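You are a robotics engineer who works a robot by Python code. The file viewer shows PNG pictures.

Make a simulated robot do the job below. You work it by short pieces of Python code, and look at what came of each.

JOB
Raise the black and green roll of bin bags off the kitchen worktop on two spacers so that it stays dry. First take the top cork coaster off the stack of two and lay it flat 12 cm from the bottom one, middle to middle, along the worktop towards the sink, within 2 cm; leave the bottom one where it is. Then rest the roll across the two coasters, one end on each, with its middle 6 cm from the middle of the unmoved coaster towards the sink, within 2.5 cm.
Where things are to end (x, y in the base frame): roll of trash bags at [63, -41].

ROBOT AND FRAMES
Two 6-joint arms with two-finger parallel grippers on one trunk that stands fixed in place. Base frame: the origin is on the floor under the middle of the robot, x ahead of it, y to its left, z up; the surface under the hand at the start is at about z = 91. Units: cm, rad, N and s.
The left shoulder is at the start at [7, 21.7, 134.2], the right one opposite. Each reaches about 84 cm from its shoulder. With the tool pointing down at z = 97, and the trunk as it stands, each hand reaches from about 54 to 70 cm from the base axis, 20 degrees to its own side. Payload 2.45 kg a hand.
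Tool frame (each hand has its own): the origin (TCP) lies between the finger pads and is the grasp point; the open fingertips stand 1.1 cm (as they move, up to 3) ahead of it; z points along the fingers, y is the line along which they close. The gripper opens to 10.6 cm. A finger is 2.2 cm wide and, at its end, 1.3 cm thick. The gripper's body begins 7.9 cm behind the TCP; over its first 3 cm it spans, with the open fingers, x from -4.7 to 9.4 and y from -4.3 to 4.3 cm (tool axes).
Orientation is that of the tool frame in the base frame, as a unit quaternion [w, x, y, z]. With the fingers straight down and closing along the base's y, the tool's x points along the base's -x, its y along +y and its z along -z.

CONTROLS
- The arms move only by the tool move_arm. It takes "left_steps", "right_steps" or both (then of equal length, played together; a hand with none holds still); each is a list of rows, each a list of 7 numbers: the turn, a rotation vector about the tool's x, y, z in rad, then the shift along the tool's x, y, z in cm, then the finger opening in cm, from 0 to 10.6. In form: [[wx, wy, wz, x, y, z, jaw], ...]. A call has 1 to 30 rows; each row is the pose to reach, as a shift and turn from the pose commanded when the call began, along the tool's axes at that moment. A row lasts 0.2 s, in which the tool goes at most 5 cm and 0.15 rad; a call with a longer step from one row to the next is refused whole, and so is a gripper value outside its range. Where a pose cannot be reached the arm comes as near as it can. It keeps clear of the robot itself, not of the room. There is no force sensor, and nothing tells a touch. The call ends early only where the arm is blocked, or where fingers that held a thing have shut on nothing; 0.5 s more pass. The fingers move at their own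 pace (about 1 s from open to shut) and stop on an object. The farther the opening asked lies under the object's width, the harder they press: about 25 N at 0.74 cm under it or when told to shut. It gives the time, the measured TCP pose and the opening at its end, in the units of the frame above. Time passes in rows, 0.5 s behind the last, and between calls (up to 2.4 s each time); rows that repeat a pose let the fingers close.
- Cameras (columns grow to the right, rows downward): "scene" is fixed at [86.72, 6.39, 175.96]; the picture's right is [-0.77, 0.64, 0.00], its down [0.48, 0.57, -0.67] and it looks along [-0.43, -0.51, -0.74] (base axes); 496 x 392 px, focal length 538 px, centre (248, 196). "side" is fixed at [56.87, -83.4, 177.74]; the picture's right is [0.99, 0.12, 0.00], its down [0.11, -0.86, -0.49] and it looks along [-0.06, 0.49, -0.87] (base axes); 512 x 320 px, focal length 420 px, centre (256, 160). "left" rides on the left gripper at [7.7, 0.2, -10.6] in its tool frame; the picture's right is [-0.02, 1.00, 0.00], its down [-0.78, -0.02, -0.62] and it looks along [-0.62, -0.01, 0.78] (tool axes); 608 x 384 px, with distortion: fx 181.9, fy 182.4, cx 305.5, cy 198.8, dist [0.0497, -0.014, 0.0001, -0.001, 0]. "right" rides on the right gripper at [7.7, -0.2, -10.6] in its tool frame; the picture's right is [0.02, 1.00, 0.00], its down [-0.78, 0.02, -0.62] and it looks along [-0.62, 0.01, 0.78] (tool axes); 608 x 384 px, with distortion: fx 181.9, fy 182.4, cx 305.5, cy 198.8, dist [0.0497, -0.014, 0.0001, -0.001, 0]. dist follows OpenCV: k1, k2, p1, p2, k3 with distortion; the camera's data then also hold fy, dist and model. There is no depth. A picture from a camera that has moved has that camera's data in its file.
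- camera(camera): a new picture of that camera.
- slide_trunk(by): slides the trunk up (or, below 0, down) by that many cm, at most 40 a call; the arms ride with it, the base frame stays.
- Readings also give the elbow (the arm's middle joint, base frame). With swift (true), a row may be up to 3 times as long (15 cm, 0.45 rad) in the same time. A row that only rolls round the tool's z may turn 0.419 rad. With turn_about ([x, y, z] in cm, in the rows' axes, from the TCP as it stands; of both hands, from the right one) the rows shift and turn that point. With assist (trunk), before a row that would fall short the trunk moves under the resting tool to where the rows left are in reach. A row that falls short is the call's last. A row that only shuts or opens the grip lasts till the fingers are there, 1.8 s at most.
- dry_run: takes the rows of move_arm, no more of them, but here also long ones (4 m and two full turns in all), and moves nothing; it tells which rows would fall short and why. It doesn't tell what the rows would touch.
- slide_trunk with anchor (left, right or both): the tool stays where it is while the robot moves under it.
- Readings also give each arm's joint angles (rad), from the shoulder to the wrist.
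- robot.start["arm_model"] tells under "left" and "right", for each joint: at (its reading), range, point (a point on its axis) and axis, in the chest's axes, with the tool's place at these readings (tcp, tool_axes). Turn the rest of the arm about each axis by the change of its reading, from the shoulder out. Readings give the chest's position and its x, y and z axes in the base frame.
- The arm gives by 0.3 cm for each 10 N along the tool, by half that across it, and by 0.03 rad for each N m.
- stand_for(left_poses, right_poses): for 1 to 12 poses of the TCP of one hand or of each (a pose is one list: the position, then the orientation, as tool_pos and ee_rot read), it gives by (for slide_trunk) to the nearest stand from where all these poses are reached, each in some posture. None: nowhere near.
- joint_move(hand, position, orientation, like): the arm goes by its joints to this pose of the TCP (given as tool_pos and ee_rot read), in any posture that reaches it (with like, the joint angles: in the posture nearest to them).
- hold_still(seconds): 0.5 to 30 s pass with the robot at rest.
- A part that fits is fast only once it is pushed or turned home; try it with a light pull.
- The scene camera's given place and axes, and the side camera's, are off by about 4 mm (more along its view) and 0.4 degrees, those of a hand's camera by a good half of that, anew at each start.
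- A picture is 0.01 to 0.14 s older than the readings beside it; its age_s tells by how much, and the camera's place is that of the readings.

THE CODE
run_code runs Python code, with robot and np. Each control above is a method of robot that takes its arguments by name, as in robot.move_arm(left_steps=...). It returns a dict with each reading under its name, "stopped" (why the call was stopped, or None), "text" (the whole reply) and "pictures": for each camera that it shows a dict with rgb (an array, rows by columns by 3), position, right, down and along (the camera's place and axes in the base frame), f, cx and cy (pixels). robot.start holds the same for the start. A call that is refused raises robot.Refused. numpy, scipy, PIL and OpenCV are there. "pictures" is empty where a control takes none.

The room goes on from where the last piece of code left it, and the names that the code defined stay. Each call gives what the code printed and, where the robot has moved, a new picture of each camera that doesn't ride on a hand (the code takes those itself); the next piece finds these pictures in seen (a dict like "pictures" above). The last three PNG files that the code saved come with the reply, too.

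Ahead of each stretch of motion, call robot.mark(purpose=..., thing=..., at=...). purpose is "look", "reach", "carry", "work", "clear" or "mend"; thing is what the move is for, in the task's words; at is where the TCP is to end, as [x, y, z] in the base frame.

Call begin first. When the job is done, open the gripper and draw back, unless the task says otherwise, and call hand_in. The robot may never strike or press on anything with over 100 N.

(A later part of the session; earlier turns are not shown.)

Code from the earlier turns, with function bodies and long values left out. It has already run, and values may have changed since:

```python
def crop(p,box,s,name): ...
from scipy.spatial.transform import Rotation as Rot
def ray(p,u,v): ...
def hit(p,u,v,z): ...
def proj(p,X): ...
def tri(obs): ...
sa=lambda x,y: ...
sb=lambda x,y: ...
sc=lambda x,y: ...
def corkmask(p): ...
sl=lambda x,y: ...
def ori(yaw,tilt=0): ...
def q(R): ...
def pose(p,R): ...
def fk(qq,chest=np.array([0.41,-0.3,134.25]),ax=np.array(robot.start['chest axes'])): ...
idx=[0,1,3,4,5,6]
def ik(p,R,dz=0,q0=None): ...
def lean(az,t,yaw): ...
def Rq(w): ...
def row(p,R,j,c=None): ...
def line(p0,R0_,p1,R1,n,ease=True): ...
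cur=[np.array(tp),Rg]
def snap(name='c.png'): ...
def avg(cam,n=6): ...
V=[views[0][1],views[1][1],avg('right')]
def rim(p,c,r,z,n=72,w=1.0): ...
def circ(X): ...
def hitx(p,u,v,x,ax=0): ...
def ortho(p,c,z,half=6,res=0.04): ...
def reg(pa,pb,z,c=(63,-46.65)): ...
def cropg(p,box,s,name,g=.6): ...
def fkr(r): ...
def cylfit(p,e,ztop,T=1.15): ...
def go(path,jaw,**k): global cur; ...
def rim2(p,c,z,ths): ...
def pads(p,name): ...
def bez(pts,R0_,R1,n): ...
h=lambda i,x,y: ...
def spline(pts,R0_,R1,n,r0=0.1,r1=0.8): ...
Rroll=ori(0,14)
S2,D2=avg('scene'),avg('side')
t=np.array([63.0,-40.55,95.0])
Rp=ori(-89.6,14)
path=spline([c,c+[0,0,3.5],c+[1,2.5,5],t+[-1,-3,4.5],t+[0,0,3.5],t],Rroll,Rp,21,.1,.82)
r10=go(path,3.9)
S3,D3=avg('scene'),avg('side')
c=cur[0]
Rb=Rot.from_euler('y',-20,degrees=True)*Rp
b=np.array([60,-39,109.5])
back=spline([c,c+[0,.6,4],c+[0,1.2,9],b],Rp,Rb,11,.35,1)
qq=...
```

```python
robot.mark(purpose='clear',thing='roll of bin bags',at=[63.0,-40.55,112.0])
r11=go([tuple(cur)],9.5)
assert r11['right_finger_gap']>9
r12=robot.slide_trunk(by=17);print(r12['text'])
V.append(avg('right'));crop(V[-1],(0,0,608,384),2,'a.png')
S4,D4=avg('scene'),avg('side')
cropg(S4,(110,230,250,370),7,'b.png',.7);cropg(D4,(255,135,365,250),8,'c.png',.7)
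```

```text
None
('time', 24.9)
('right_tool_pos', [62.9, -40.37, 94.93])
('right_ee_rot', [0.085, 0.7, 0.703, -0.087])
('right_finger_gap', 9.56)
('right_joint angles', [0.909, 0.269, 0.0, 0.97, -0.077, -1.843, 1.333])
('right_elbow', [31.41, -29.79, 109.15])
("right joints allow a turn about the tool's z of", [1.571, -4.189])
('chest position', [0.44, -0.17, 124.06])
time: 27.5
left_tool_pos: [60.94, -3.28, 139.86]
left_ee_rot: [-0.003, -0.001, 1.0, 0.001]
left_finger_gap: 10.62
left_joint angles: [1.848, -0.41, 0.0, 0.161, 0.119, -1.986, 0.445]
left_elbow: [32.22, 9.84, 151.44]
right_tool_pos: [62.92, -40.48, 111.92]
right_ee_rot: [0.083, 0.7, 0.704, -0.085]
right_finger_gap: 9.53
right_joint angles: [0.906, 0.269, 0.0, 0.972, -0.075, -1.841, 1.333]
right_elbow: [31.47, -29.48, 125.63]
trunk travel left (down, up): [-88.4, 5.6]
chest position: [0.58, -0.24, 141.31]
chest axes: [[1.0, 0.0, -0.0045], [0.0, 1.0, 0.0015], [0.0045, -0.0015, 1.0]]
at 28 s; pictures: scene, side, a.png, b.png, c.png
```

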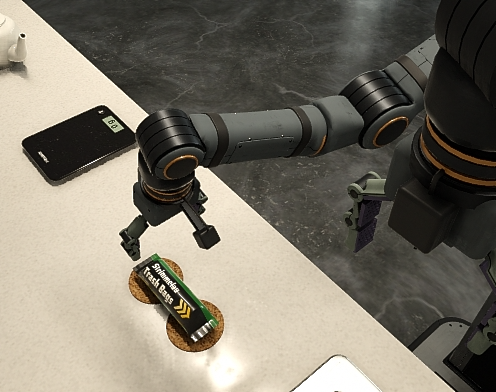

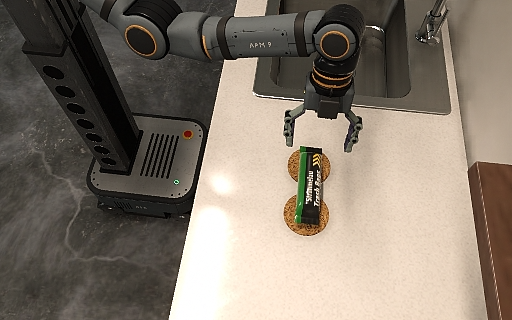

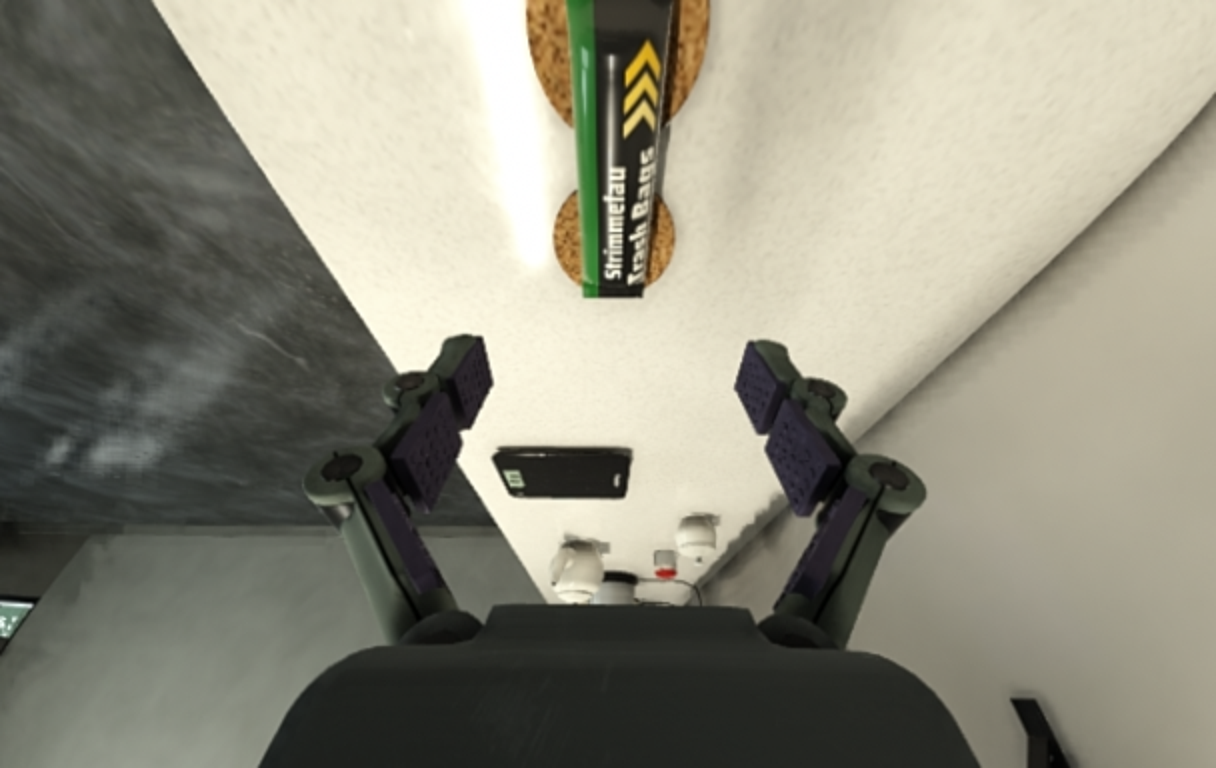

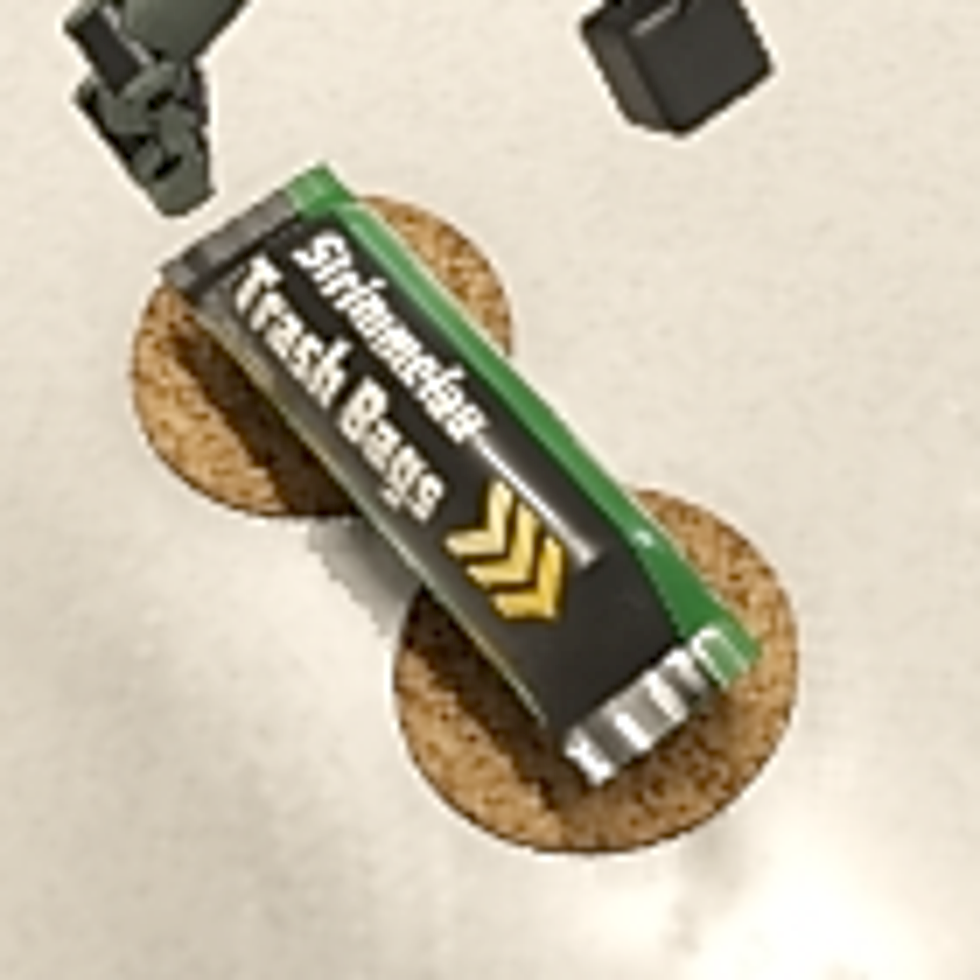

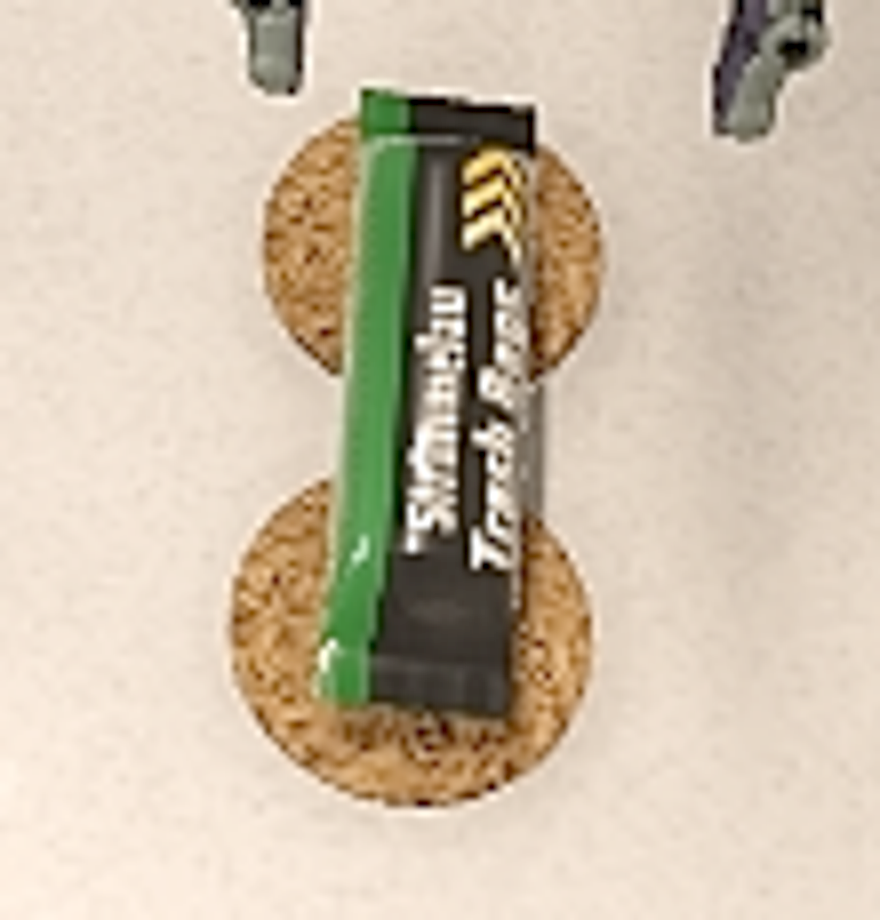

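Request:
hand_in()

```text
Handed in.
```

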